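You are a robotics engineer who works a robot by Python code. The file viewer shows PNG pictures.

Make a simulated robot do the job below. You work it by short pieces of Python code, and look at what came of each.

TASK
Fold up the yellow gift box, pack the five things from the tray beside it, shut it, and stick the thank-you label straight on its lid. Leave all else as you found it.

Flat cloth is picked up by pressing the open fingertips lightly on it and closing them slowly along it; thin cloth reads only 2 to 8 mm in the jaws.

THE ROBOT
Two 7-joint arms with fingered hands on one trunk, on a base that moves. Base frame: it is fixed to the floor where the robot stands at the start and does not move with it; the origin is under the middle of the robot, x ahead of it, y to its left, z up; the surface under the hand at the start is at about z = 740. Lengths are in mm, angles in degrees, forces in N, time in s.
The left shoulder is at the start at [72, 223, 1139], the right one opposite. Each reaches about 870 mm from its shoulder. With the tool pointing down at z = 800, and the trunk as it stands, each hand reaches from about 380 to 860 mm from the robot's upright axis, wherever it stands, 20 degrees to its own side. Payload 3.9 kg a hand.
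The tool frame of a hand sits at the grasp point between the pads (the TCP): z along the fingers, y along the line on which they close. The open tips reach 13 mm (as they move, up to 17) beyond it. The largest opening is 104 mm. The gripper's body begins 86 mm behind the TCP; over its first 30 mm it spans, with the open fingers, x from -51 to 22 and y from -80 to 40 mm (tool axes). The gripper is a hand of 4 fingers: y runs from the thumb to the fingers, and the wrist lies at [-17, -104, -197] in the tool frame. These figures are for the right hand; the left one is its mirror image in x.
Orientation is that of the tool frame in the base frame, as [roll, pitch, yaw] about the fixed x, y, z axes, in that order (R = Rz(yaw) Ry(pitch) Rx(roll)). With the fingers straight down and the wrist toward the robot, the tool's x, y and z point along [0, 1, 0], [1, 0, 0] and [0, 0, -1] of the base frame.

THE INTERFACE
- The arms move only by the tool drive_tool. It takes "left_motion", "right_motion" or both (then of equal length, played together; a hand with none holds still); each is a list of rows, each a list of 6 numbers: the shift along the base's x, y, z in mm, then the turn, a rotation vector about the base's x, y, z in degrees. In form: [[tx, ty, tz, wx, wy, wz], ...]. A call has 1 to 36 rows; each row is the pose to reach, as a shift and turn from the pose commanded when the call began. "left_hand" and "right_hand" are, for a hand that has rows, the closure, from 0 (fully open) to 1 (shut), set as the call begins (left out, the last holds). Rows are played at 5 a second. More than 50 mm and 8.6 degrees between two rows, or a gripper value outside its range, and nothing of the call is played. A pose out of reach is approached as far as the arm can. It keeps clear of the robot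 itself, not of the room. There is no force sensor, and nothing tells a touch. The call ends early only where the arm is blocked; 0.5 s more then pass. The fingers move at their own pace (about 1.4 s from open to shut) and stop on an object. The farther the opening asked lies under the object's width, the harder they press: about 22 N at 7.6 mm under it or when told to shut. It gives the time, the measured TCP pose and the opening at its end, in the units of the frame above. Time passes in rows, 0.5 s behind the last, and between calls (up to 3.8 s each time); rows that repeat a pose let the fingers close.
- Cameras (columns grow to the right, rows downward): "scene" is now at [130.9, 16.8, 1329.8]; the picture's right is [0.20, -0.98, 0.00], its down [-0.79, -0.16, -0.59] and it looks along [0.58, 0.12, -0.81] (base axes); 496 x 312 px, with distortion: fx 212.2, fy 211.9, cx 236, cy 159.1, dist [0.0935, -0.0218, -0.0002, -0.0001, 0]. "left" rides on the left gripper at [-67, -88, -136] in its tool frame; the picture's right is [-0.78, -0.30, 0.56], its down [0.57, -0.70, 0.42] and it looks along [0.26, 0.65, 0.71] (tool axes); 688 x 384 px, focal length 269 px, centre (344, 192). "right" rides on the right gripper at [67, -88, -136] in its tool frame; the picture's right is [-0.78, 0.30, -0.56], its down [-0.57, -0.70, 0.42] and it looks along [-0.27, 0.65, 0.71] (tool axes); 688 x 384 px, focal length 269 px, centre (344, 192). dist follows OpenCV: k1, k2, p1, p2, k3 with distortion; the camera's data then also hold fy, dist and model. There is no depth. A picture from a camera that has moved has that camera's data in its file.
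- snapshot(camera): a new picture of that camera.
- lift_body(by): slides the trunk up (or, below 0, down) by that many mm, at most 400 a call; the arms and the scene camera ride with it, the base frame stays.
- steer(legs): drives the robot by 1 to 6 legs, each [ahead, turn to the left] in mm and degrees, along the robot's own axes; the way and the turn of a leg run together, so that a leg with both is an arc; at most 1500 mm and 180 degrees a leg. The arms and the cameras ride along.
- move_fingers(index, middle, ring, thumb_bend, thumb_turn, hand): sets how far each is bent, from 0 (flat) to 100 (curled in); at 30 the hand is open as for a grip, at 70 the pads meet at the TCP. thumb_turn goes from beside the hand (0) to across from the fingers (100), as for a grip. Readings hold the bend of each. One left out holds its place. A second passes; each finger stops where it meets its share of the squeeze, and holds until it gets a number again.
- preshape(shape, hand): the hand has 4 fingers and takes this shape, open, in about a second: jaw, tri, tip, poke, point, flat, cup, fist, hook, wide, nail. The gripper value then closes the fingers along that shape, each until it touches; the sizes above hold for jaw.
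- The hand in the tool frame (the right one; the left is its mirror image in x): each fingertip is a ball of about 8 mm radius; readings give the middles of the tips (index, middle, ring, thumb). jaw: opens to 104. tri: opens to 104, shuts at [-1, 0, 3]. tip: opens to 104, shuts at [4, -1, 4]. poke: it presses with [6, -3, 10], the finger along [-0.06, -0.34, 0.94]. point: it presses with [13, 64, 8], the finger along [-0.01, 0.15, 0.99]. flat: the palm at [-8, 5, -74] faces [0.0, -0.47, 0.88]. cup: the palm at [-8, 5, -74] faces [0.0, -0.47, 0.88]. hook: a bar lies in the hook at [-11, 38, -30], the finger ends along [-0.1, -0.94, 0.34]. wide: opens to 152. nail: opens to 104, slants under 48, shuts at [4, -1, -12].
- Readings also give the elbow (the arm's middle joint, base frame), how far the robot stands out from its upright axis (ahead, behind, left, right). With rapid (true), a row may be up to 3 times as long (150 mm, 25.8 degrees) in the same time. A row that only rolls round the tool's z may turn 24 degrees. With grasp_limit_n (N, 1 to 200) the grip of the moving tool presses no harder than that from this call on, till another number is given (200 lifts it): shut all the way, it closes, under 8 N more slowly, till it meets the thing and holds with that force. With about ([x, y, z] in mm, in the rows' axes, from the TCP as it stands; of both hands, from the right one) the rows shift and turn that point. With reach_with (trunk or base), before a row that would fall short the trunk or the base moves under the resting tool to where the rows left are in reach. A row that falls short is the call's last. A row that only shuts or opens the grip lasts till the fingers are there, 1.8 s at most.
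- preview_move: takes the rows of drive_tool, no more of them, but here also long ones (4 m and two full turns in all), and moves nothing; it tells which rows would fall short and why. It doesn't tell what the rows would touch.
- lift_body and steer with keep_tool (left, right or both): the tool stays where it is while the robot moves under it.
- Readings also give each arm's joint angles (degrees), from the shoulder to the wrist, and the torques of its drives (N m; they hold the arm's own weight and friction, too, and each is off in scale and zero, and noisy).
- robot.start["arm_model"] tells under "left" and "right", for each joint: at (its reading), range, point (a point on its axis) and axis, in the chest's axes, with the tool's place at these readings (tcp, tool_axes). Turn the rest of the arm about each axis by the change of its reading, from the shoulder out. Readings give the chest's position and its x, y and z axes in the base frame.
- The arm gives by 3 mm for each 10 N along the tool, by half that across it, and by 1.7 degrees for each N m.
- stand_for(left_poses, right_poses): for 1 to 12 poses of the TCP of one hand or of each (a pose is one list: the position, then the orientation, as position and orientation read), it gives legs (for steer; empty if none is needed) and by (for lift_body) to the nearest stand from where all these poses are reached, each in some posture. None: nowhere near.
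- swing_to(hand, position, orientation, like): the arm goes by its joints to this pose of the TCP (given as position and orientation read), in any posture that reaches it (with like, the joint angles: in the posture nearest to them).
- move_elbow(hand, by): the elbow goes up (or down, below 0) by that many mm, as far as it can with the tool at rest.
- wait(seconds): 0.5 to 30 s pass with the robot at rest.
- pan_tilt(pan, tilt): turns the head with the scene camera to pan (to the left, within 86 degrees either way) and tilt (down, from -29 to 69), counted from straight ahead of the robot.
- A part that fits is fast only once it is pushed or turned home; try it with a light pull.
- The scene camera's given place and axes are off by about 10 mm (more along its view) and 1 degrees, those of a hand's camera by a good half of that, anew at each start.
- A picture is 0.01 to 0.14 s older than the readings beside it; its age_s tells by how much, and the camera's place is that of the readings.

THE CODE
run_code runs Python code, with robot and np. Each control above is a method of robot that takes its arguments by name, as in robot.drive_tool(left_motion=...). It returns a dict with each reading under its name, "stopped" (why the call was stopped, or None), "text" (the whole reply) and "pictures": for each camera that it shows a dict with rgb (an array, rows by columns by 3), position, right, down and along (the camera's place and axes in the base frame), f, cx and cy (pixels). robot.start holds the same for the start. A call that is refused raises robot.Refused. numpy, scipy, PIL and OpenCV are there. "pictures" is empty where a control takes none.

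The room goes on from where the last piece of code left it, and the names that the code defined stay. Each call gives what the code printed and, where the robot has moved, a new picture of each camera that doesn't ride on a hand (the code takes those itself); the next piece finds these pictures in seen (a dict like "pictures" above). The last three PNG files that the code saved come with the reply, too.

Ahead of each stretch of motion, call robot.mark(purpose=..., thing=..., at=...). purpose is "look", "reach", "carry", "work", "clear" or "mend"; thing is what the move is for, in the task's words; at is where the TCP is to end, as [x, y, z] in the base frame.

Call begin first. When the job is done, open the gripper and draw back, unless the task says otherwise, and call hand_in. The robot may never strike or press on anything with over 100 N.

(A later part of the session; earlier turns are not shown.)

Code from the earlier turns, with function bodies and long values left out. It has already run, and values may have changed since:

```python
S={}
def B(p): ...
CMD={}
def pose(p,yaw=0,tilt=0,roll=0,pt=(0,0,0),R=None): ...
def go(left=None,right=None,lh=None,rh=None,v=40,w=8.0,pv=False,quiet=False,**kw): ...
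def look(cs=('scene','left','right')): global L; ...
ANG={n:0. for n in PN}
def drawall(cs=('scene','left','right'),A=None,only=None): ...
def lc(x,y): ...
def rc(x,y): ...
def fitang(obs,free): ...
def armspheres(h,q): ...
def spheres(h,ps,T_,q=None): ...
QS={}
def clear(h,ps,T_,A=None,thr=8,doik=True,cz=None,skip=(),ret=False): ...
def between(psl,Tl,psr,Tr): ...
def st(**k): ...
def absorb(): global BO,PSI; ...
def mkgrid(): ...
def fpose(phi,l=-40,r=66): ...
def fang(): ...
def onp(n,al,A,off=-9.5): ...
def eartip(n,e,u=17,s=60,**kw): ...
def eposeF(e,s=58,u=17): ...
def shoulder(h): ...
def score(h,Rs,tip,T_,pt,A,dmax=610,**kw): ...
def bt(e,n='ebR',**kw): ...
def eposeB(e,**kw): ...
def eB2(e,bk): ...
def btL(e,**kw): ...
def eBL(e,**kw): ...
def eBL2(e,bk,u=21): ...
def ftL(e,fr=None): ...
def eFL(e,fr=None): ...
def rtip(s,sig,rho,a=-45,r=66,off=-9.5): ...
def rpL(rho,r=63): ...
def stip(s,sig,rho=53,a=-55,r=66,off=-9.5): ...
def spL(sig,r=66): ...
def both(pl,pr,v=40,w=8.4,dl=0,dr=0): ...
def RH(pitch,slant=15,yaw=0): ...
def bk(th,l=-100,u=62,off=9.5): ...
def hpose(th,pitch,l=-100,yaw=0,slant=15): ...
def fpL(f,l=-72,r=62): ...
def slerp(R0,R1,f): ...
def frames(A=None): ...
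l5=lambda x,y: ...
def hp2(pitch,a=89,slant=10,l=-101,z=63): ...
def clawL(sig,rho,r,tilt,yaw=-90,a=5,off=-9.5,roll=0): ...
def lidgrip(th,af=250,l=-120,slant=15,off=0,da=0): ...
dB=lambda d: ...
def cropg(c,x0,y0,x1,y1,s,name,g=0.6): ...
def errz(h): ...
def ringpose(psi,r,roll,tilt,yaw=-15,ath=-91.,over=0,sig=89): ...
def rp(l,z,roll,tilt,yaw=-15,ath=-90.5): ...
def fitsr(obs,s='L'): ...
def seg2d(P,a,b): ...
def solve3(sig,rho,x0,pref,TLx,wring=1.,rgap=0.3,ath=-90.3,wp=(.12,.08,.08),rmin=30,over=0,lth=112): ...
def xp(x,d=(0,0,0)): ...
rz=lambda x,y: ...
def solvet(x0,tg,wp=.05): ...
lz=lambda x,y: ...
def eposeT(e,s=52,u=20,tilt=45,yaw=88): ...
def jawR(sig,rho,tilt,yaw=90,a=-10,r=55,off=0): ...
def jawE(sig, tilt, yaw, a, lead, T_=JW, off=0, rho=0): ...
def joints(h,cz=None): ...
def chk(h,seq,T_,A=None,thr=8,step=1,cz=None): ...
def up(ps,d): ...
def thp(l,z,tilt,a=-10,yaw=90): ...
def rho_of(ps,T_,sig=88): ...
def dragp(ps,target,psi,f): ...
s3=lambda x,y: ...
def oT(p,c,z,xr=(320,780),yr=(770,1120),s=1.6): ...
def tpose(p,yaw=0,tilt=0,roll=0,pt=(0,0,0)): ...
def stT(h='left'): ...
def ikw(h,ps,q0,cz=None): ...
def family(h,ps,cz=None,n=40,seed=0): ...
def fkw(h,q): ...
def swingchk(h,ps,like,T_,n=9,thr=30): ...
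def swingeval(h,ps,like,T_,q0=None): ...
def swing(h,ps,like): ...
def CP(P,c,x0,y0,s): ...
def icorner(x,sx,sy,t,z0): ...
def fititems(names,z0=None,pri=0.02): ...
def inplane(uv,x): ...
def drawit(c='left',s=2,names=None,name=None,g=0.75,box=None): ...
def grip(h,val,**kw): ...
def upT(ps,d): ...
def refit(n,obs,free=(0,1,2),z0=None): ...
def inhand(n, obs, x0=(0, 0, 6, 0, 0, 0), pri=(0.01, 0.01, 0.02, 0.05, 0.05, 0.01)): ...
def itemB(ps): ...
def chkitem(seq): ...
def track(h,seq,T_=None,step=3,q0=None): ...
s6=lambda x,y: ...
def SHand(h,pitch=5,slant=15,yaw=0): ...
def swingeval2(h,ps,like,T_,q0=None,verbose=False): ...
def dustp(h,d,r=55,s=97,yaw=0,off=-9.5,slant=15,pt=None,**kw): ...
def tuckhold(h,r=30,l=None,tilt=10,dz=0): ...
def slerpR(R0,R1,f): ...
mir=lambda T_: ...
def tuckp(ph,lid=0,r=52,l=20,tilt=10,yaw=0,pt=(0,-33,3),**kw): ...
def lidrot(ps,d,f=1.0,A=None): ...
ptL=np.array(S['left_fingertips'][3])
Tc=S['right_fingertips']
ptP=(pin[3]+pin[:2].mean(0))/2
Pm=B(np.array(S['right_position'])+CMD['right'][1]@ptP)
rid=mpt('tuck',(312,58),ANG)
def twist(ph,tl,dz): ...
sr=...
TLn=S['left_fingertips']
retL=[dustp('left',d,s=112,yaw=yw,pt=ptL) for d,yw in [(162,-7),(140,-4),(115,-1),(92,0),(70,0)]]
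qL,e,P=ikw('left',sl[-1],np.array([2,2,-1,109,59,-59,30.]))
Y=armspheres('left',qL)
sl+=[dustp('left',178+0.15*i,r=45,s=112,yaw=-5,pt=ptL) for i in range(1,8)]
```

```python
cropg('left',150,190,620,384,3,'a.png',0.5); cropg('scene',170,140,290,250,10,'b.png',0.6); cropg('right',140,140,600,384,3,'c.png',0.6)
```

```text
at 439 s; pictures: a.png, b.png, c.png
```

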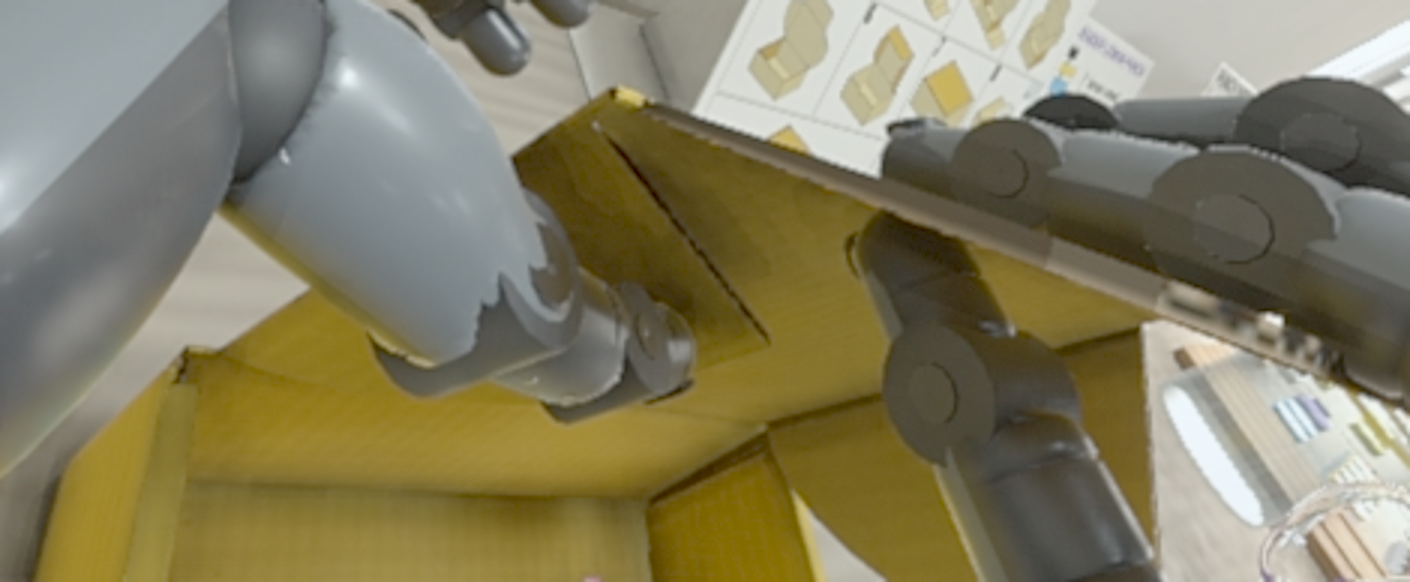

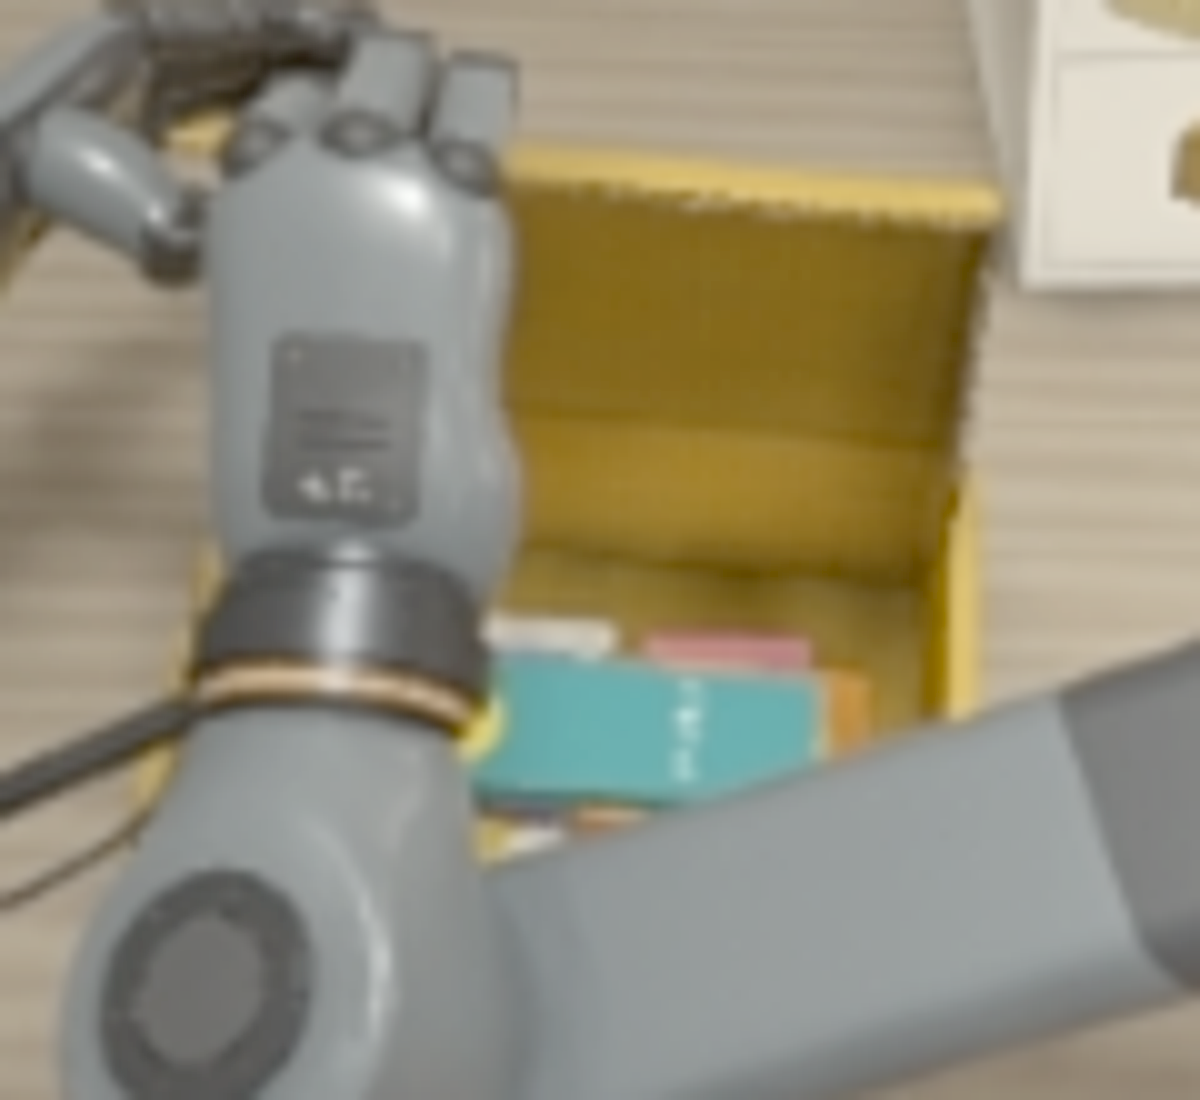

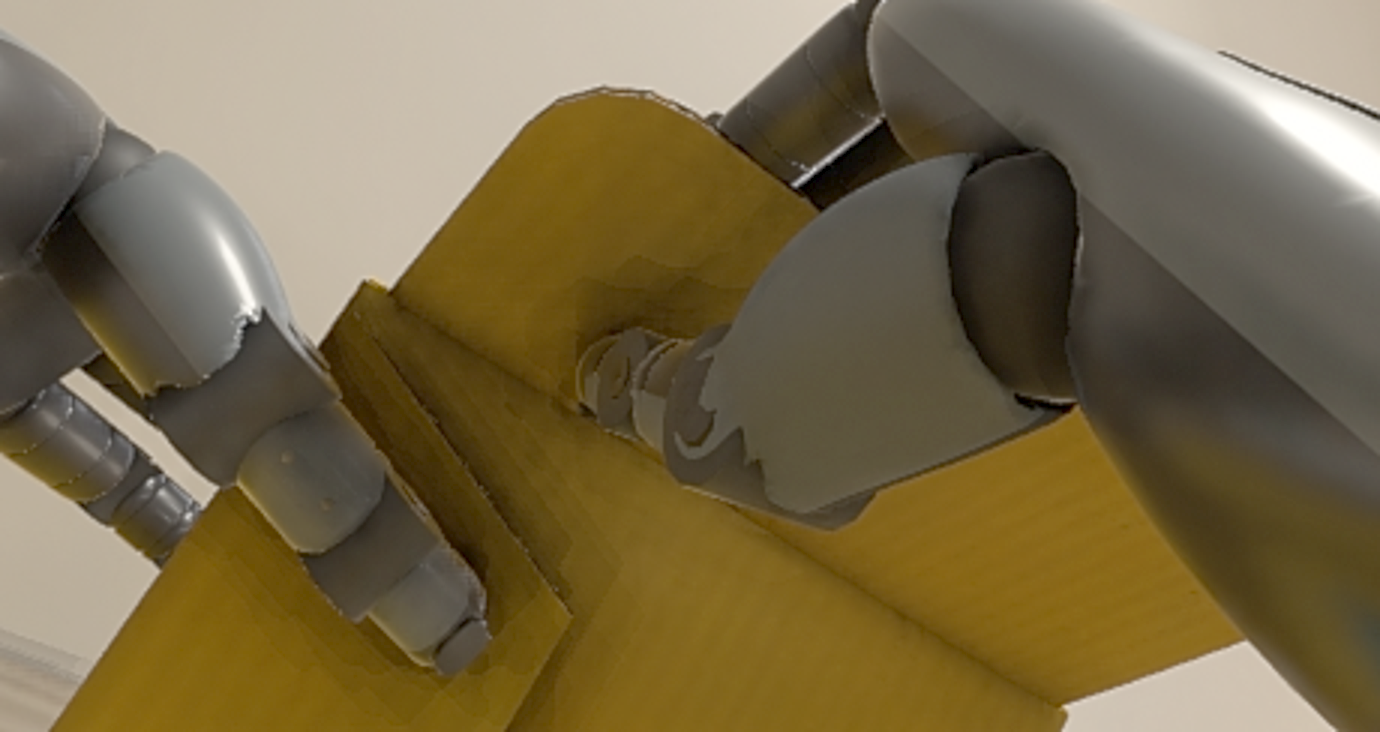

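```python
la=lambda x,y:('left',(150+x/3,190+y/3)); sa=lambda x,y:('scene',(170+x/10,140+y/10)); ra=lambda x,y:('right',(140+x/3,140+y/3))
obs=[(la(615,92),'lid',(312,108.5)),(la(188,350),'back',(158,118)),(la(766,428),'lid',(158,-108.5)),(la(650,498),'floor',(78,-111.5)),(la(770,342),'dustL',(281,179)),
(la(1200,300),'tuck',(367,104)),
(ra(368,283),'lid',(312,108.5)),(ra(1068,710),'lid',(312,-108.5)),(ra(570,617),'dustL',(281,179)),(ra(605,90),'tuck',(381.1,98.1)),
(sa(930,588),'floor',(78,-111.5)),(sa(990,187),'lid',(312,-108.5))]
fitang(obs,['dustL','lid','tuck','back','da','dl','dpsi'])
drawall()
```

```text
{'dustL': 174.3, 'lid': 9.0, 'tuck': 30.0, 'back': 88.7, 'da': 30.6, 'dl': -6.9, 'dpsi': 0.9} res px [  5.3  31.7  -3.4  20.   -3.9  -2.6  -5.3  -3.7   1.1  -3.5 -48.7  -5.5
   6.7   9.1   0.2   5.8   7.3   3.   20.1  -2.2   0.2  -1.    2.6   1. ]
at 439 s; pictures: scene.png, left.png, right.png
```

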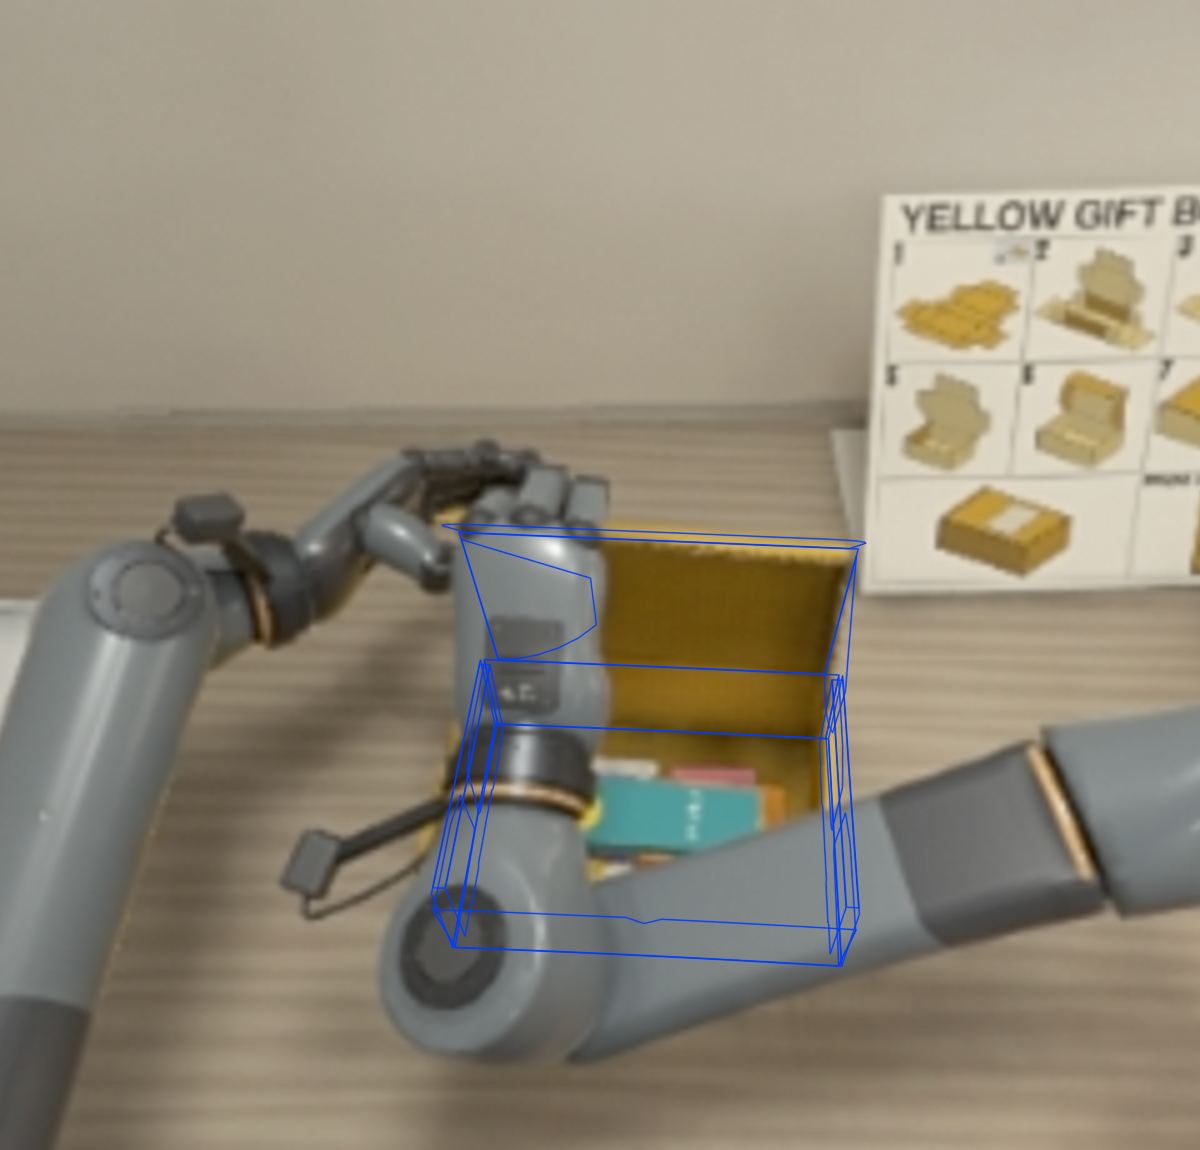

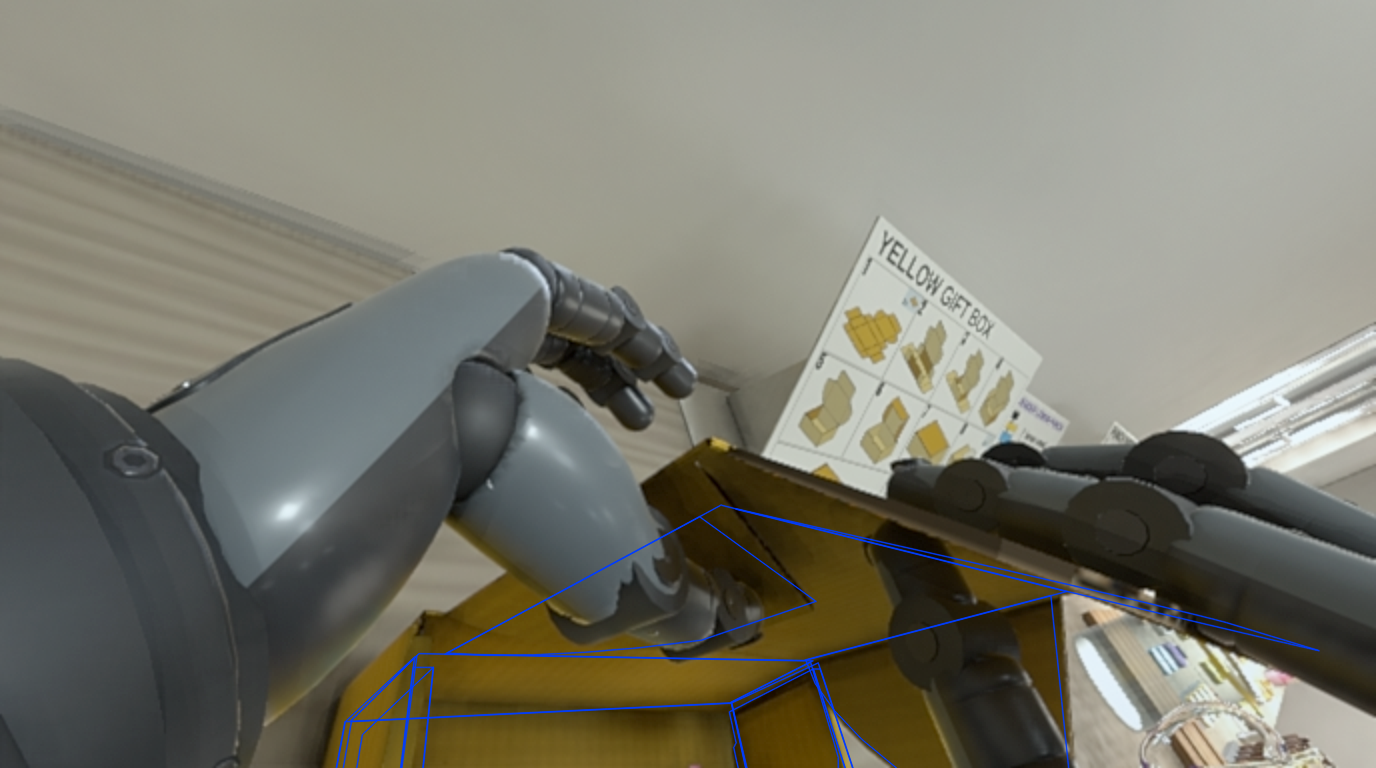

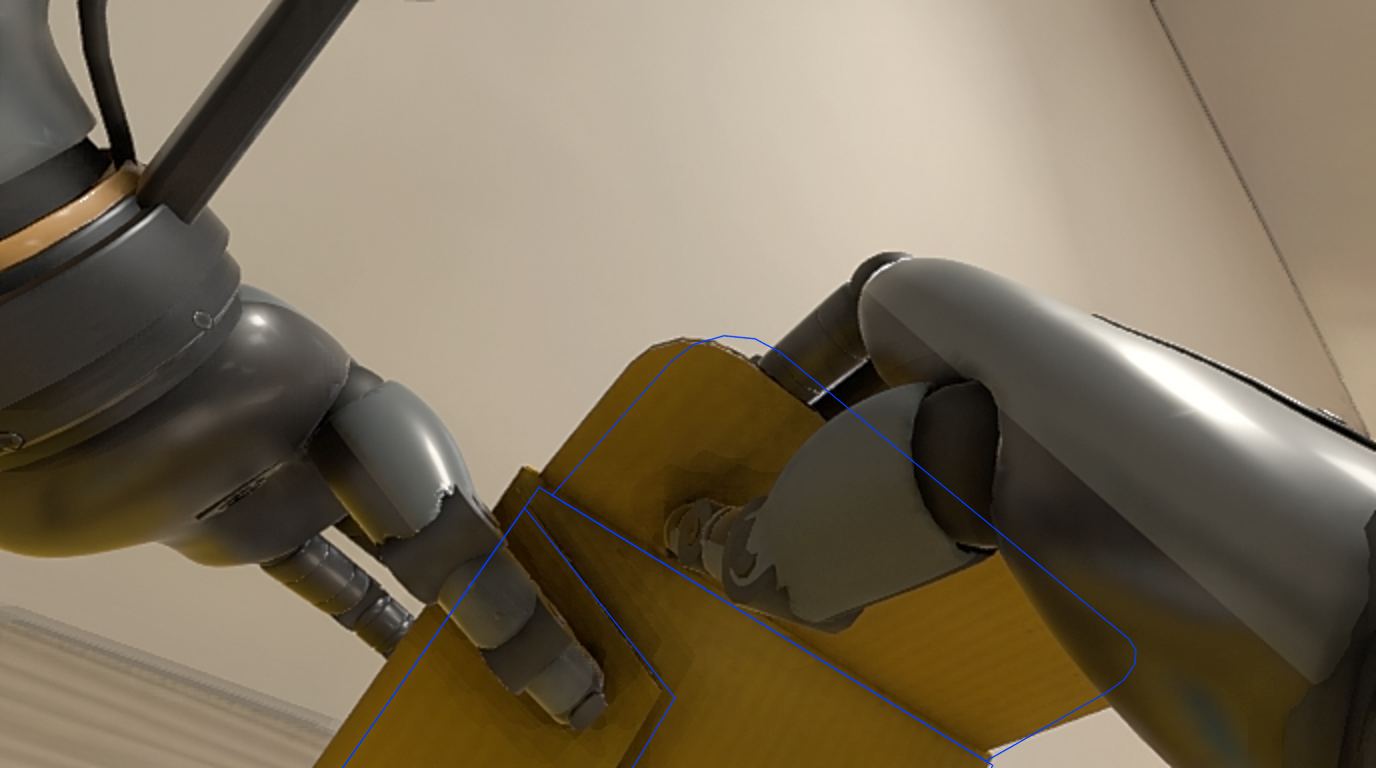

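```python
obs2=[o for i,o in enumerate(obs) if i!=5]
ANG.update(back=85.,dl=0.)
fitang(obs2,['dustL','lid','tuck','back','da','dl','dpsi'])
drawall()
```

```text
{'dustL': 163.3, 'lid': 7.2, 'tuck': 35.3, 'back': 88.6, 'da': 34.7, 'dl': -0.8, 'dpsi': -3.5} res px [-3.6 -1.9 -0.5  2.  -2.8  1.2 -4.7  0.1 -3.3 -0.8  2.3  5.2 -1.5  3.8
  1.7  2.2  1.1  0.2  0.2  0.1  2.1  0.6]
at 439 s; pictures: scene.png, left.png, right.png
```

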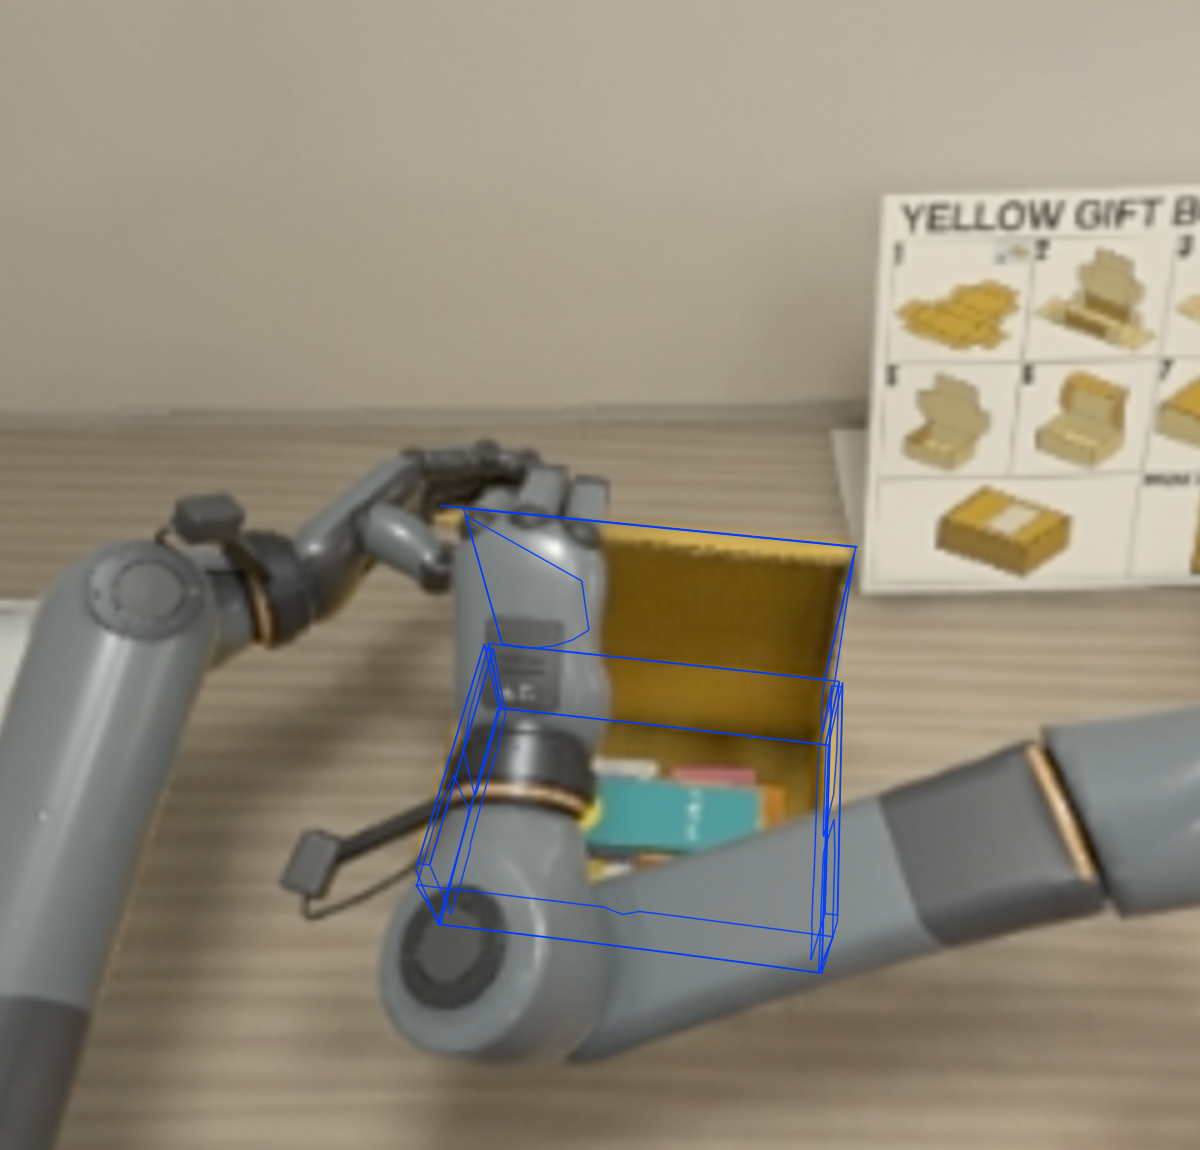

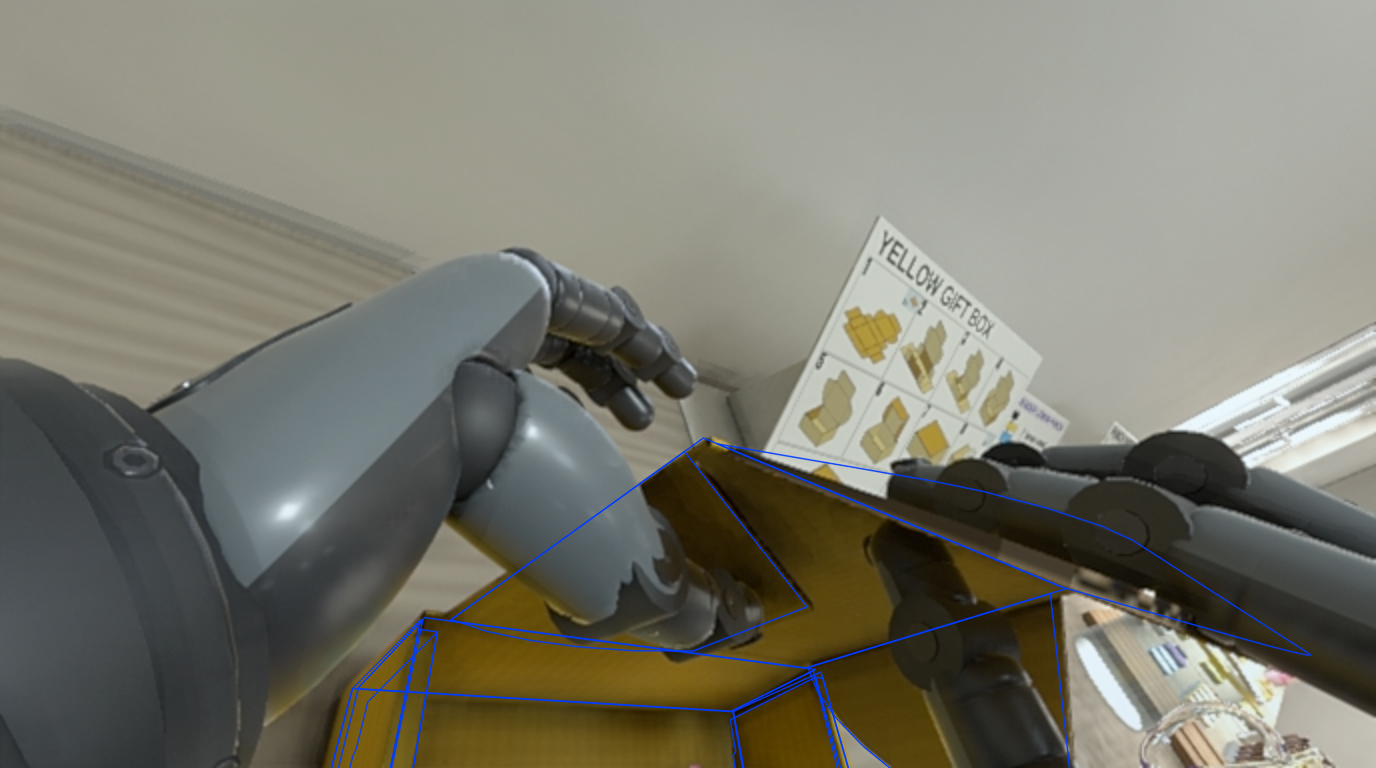

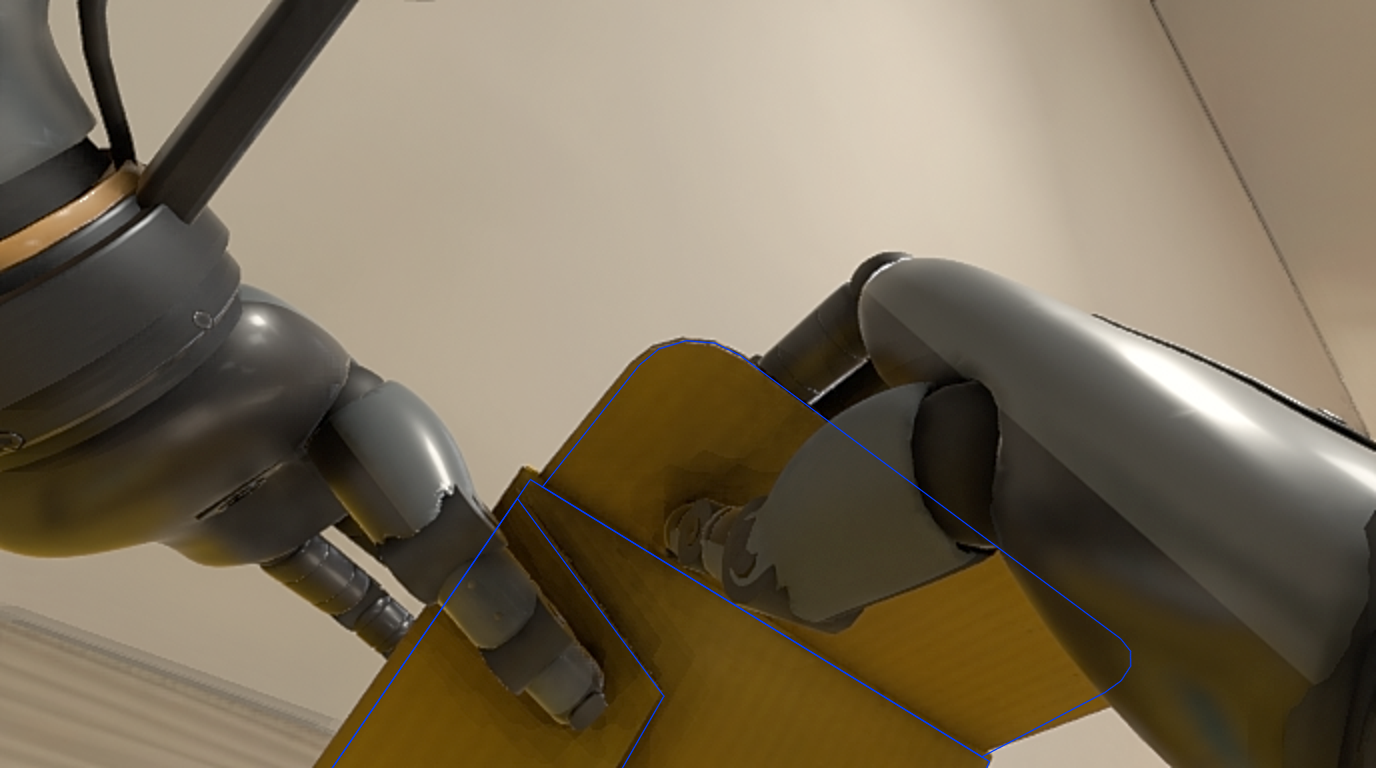

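```python
ANG.update(tuck=39.,lid=8.,back=87.5,da=34.); absorb()
retL=[dustp('left',d,r=r_,s=112,yaw=yw,pt=ptL) for d,yw,r_ in [(145,-2,48),(120,0,52),(95,2,54),(70,4,55)]]
print(B(CMD['left'][0]).round(),[B(p[0]).round() for p in retL],[between(p,TLn,CMD['right'],Tc) for p in retL])
robot.mark(purpose='clear',thing='left dust flap of the gift box',at=retL[-1][0].tolist())
go(left=retL,v=30)
look(['scene','left','right']); drawall(A=st(dustL=88))
```

```text
box T [539.8 422.8 739. ] -9.1
[ 90.  78. 191.] [array([ 82.,  80., 187.]), array([ 67.,  95., 185.]), array([ 62., 116., 185.]), array([ 69., 137., 185.])] ['hands thumbT/thumbP:37', 'hands thumbT/thumbP:43', 'hands thumbT/thumbP:58', 'hands thumbT/thumbP:76']
t 439.9 rows 4 chest z 1219.8
 left B=[ 69.8 138.  185.6] err=[1.2 0.7 0.2] rot=[ 0.1 -0.   0.2] w=71.9 wide bend=[42.0, 43.0, 43.0, 42.0, 99.0]
   q=[9.5, 19.7, 3.3, 96.2, 87.3, -70.7, 18.2] tq=[11.39, 5.9, 3.97, 8.67, 0.75, 0.38, -0.19]
   tipsB=[[112.9, 128.4, 190.9], [111.7, 134.3, 170.9], [110.2, 143.0, 149.8], [24.7, 138.4, 189.0]]
 right B=[ 43.   61.8 256.4] err=[-0.5 -0.1 -0.8] rot=[-0.   0.7  0.2] w=0.0 jaw bend=[71.0, 71.0, 71.0, 67.0, 100.0]
   q=[55.6, 22.5, -97.6, 98.8, -44.9, -106.8, 108.7] tq=[13.67, -0.94, 6.41, 3.08, -1.22, -0.41, 0.01]
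   tipsB=[[48.2, 69.3, 258.2], [48.4, 50.5, 258.9], [47.9, 32.1, 260.9], [40.0, 62.0, 246.0]]
at 440 s; pictures: scene, scene.png, left.png, right.png
```

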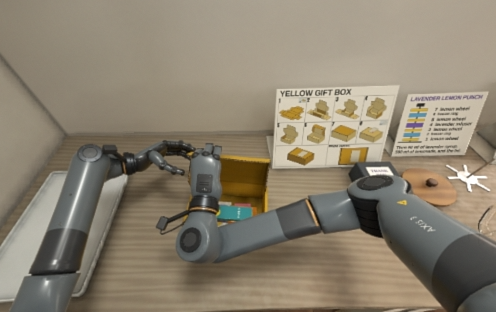

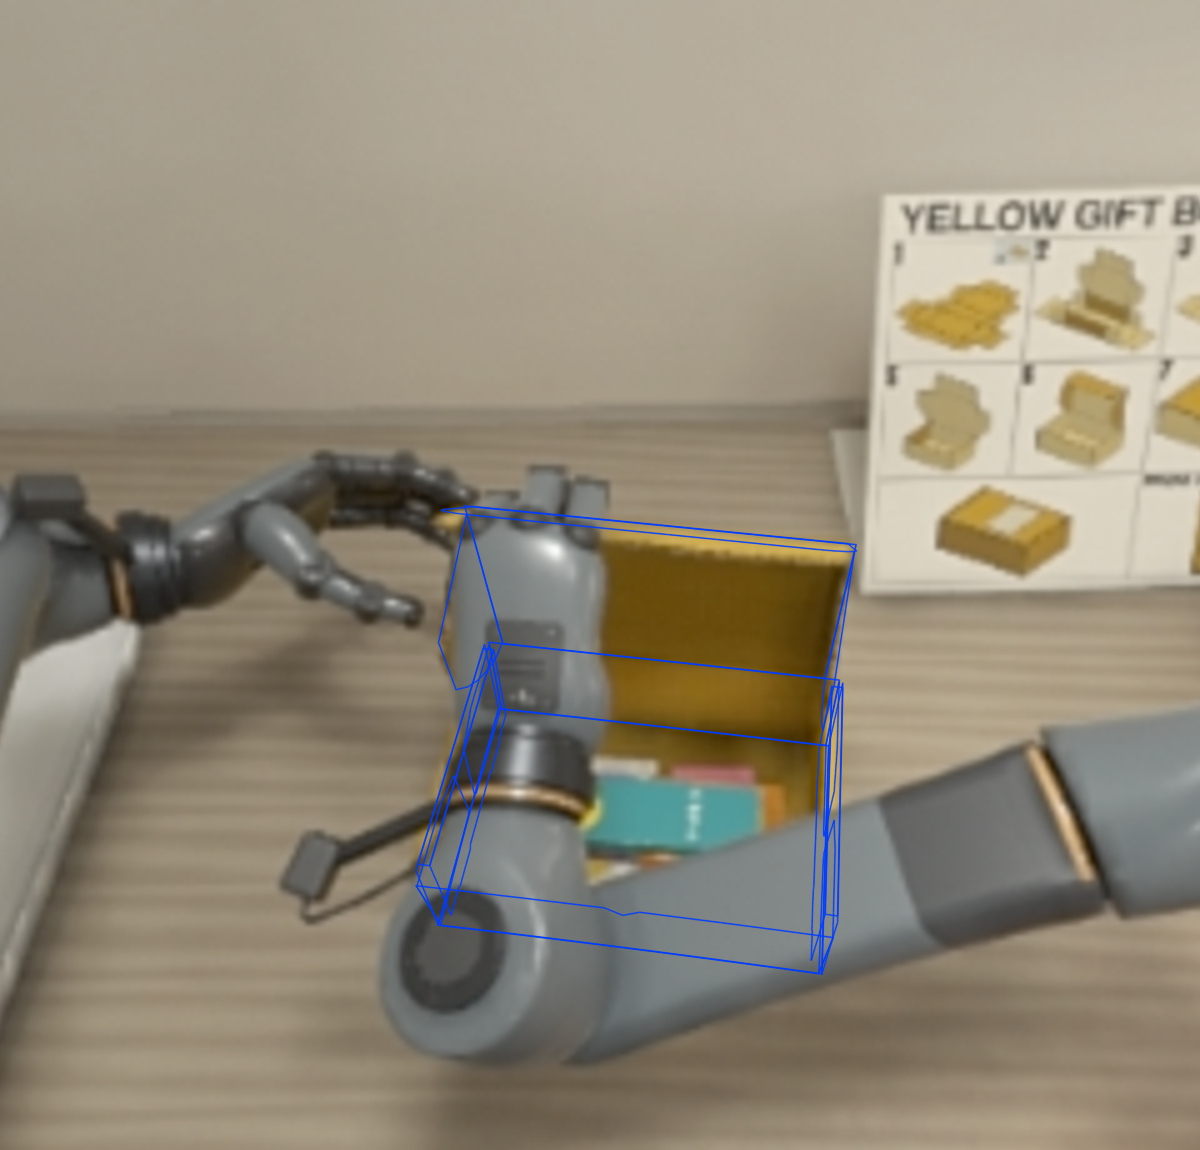

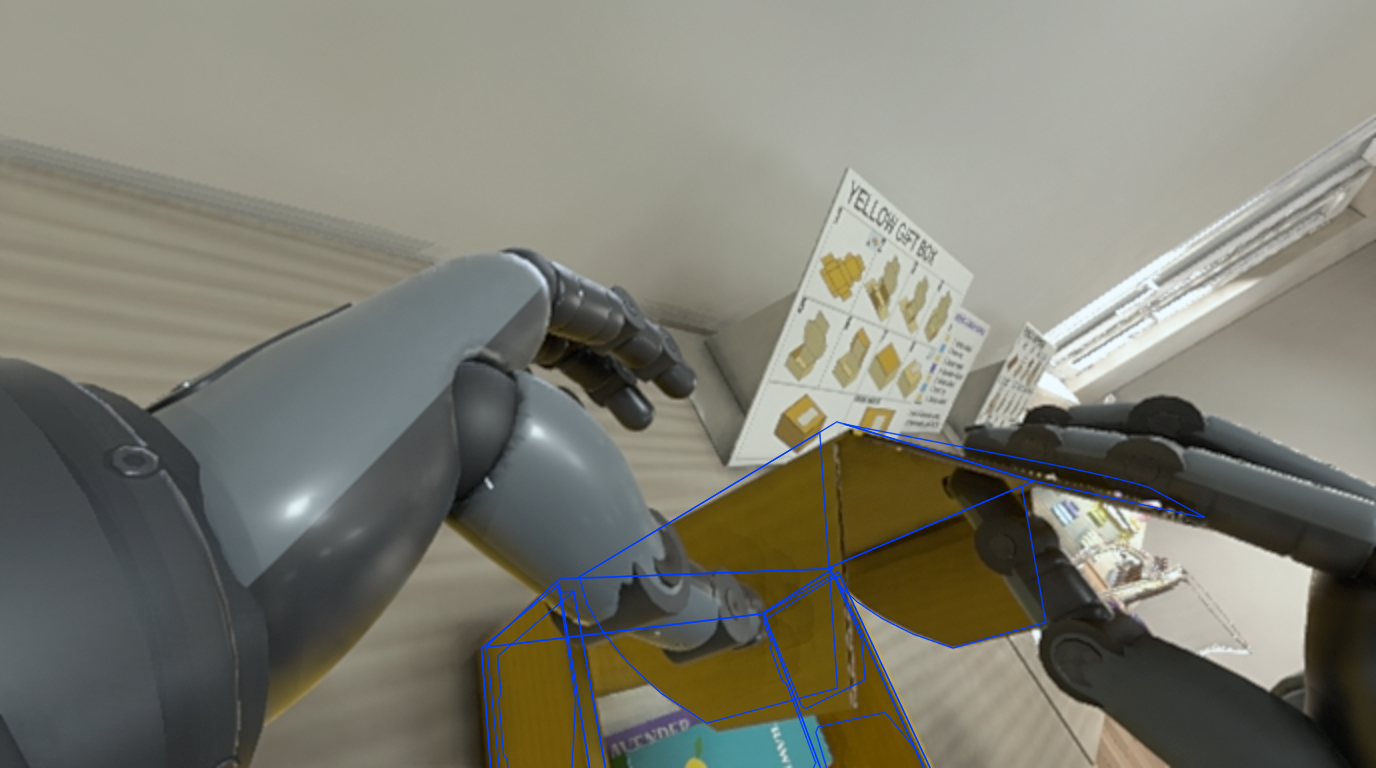

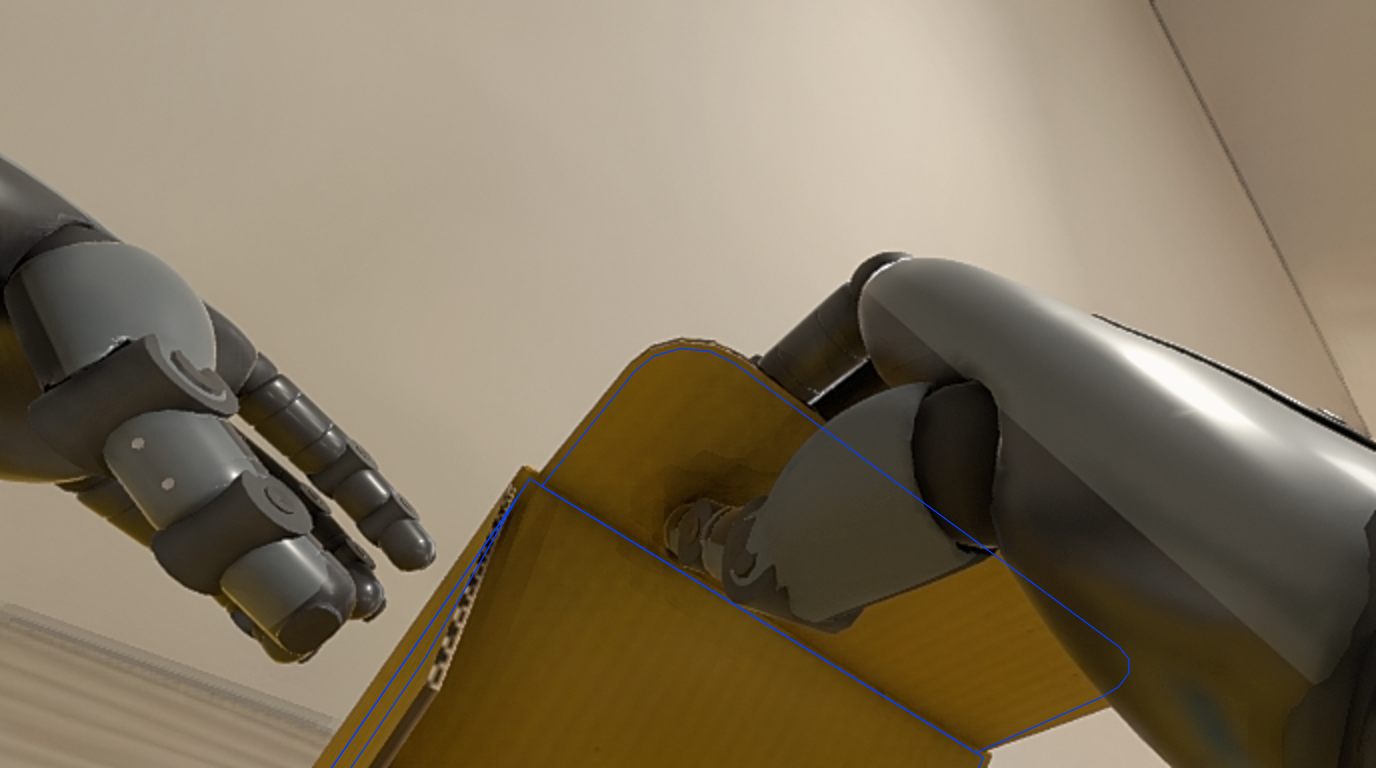

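```python
ANG['dustL']=92.
obs=[(lc(852,430),'lid',(312,108.5)),(lc(855,707),'dustL',(281,179)),(lc(718,728),'dustL',(226,179)),(rc(435,686),'dustL',(281,179)),(rc(526,467),'lid',(312,108.5)),(rc(992,753),'lid',(312,-108.5)),
(rc(683,340),'tuck',(381.1,98.1)),(lc(832,570),'lid',(158,-108.5)),(lc(1044,624),'dustR',(281,-179)),(lc(953,646),'dustR',(226,-179)),(lc(482,645),'floor',(79,121)),(lc(556,582),'back',(158,118))]
A1=dict(ANG); fitang(obs,['dustL','dustR','lid','tuck','back','da','dl','dpsi','dz'])
drawall(cs=('left','right')); cropg('left',220,200,560,384,4,'a.png',0.5)
```

```text
{'dustL': 92.6, 'dustR': 95.8, 'lid': 9.3, 'tuck': 41.0, 'back': 88.5, 'da': 1.8, 'dl': 1.8, 'dpsi': 0.7, 'dz': 3.0} res px [-1.8  2.5 -1.5  0.1 -0.7  1.7  2.1 -2.3  1.3  0.9 -0.8  0.7  1.1  0.3
 -3.2 -2.7  1.4  2.1 -1.   1.7 -2.8  0.3  0.8 -1.9]
at 440 s; pictures: left.png, right.png, a.png
```

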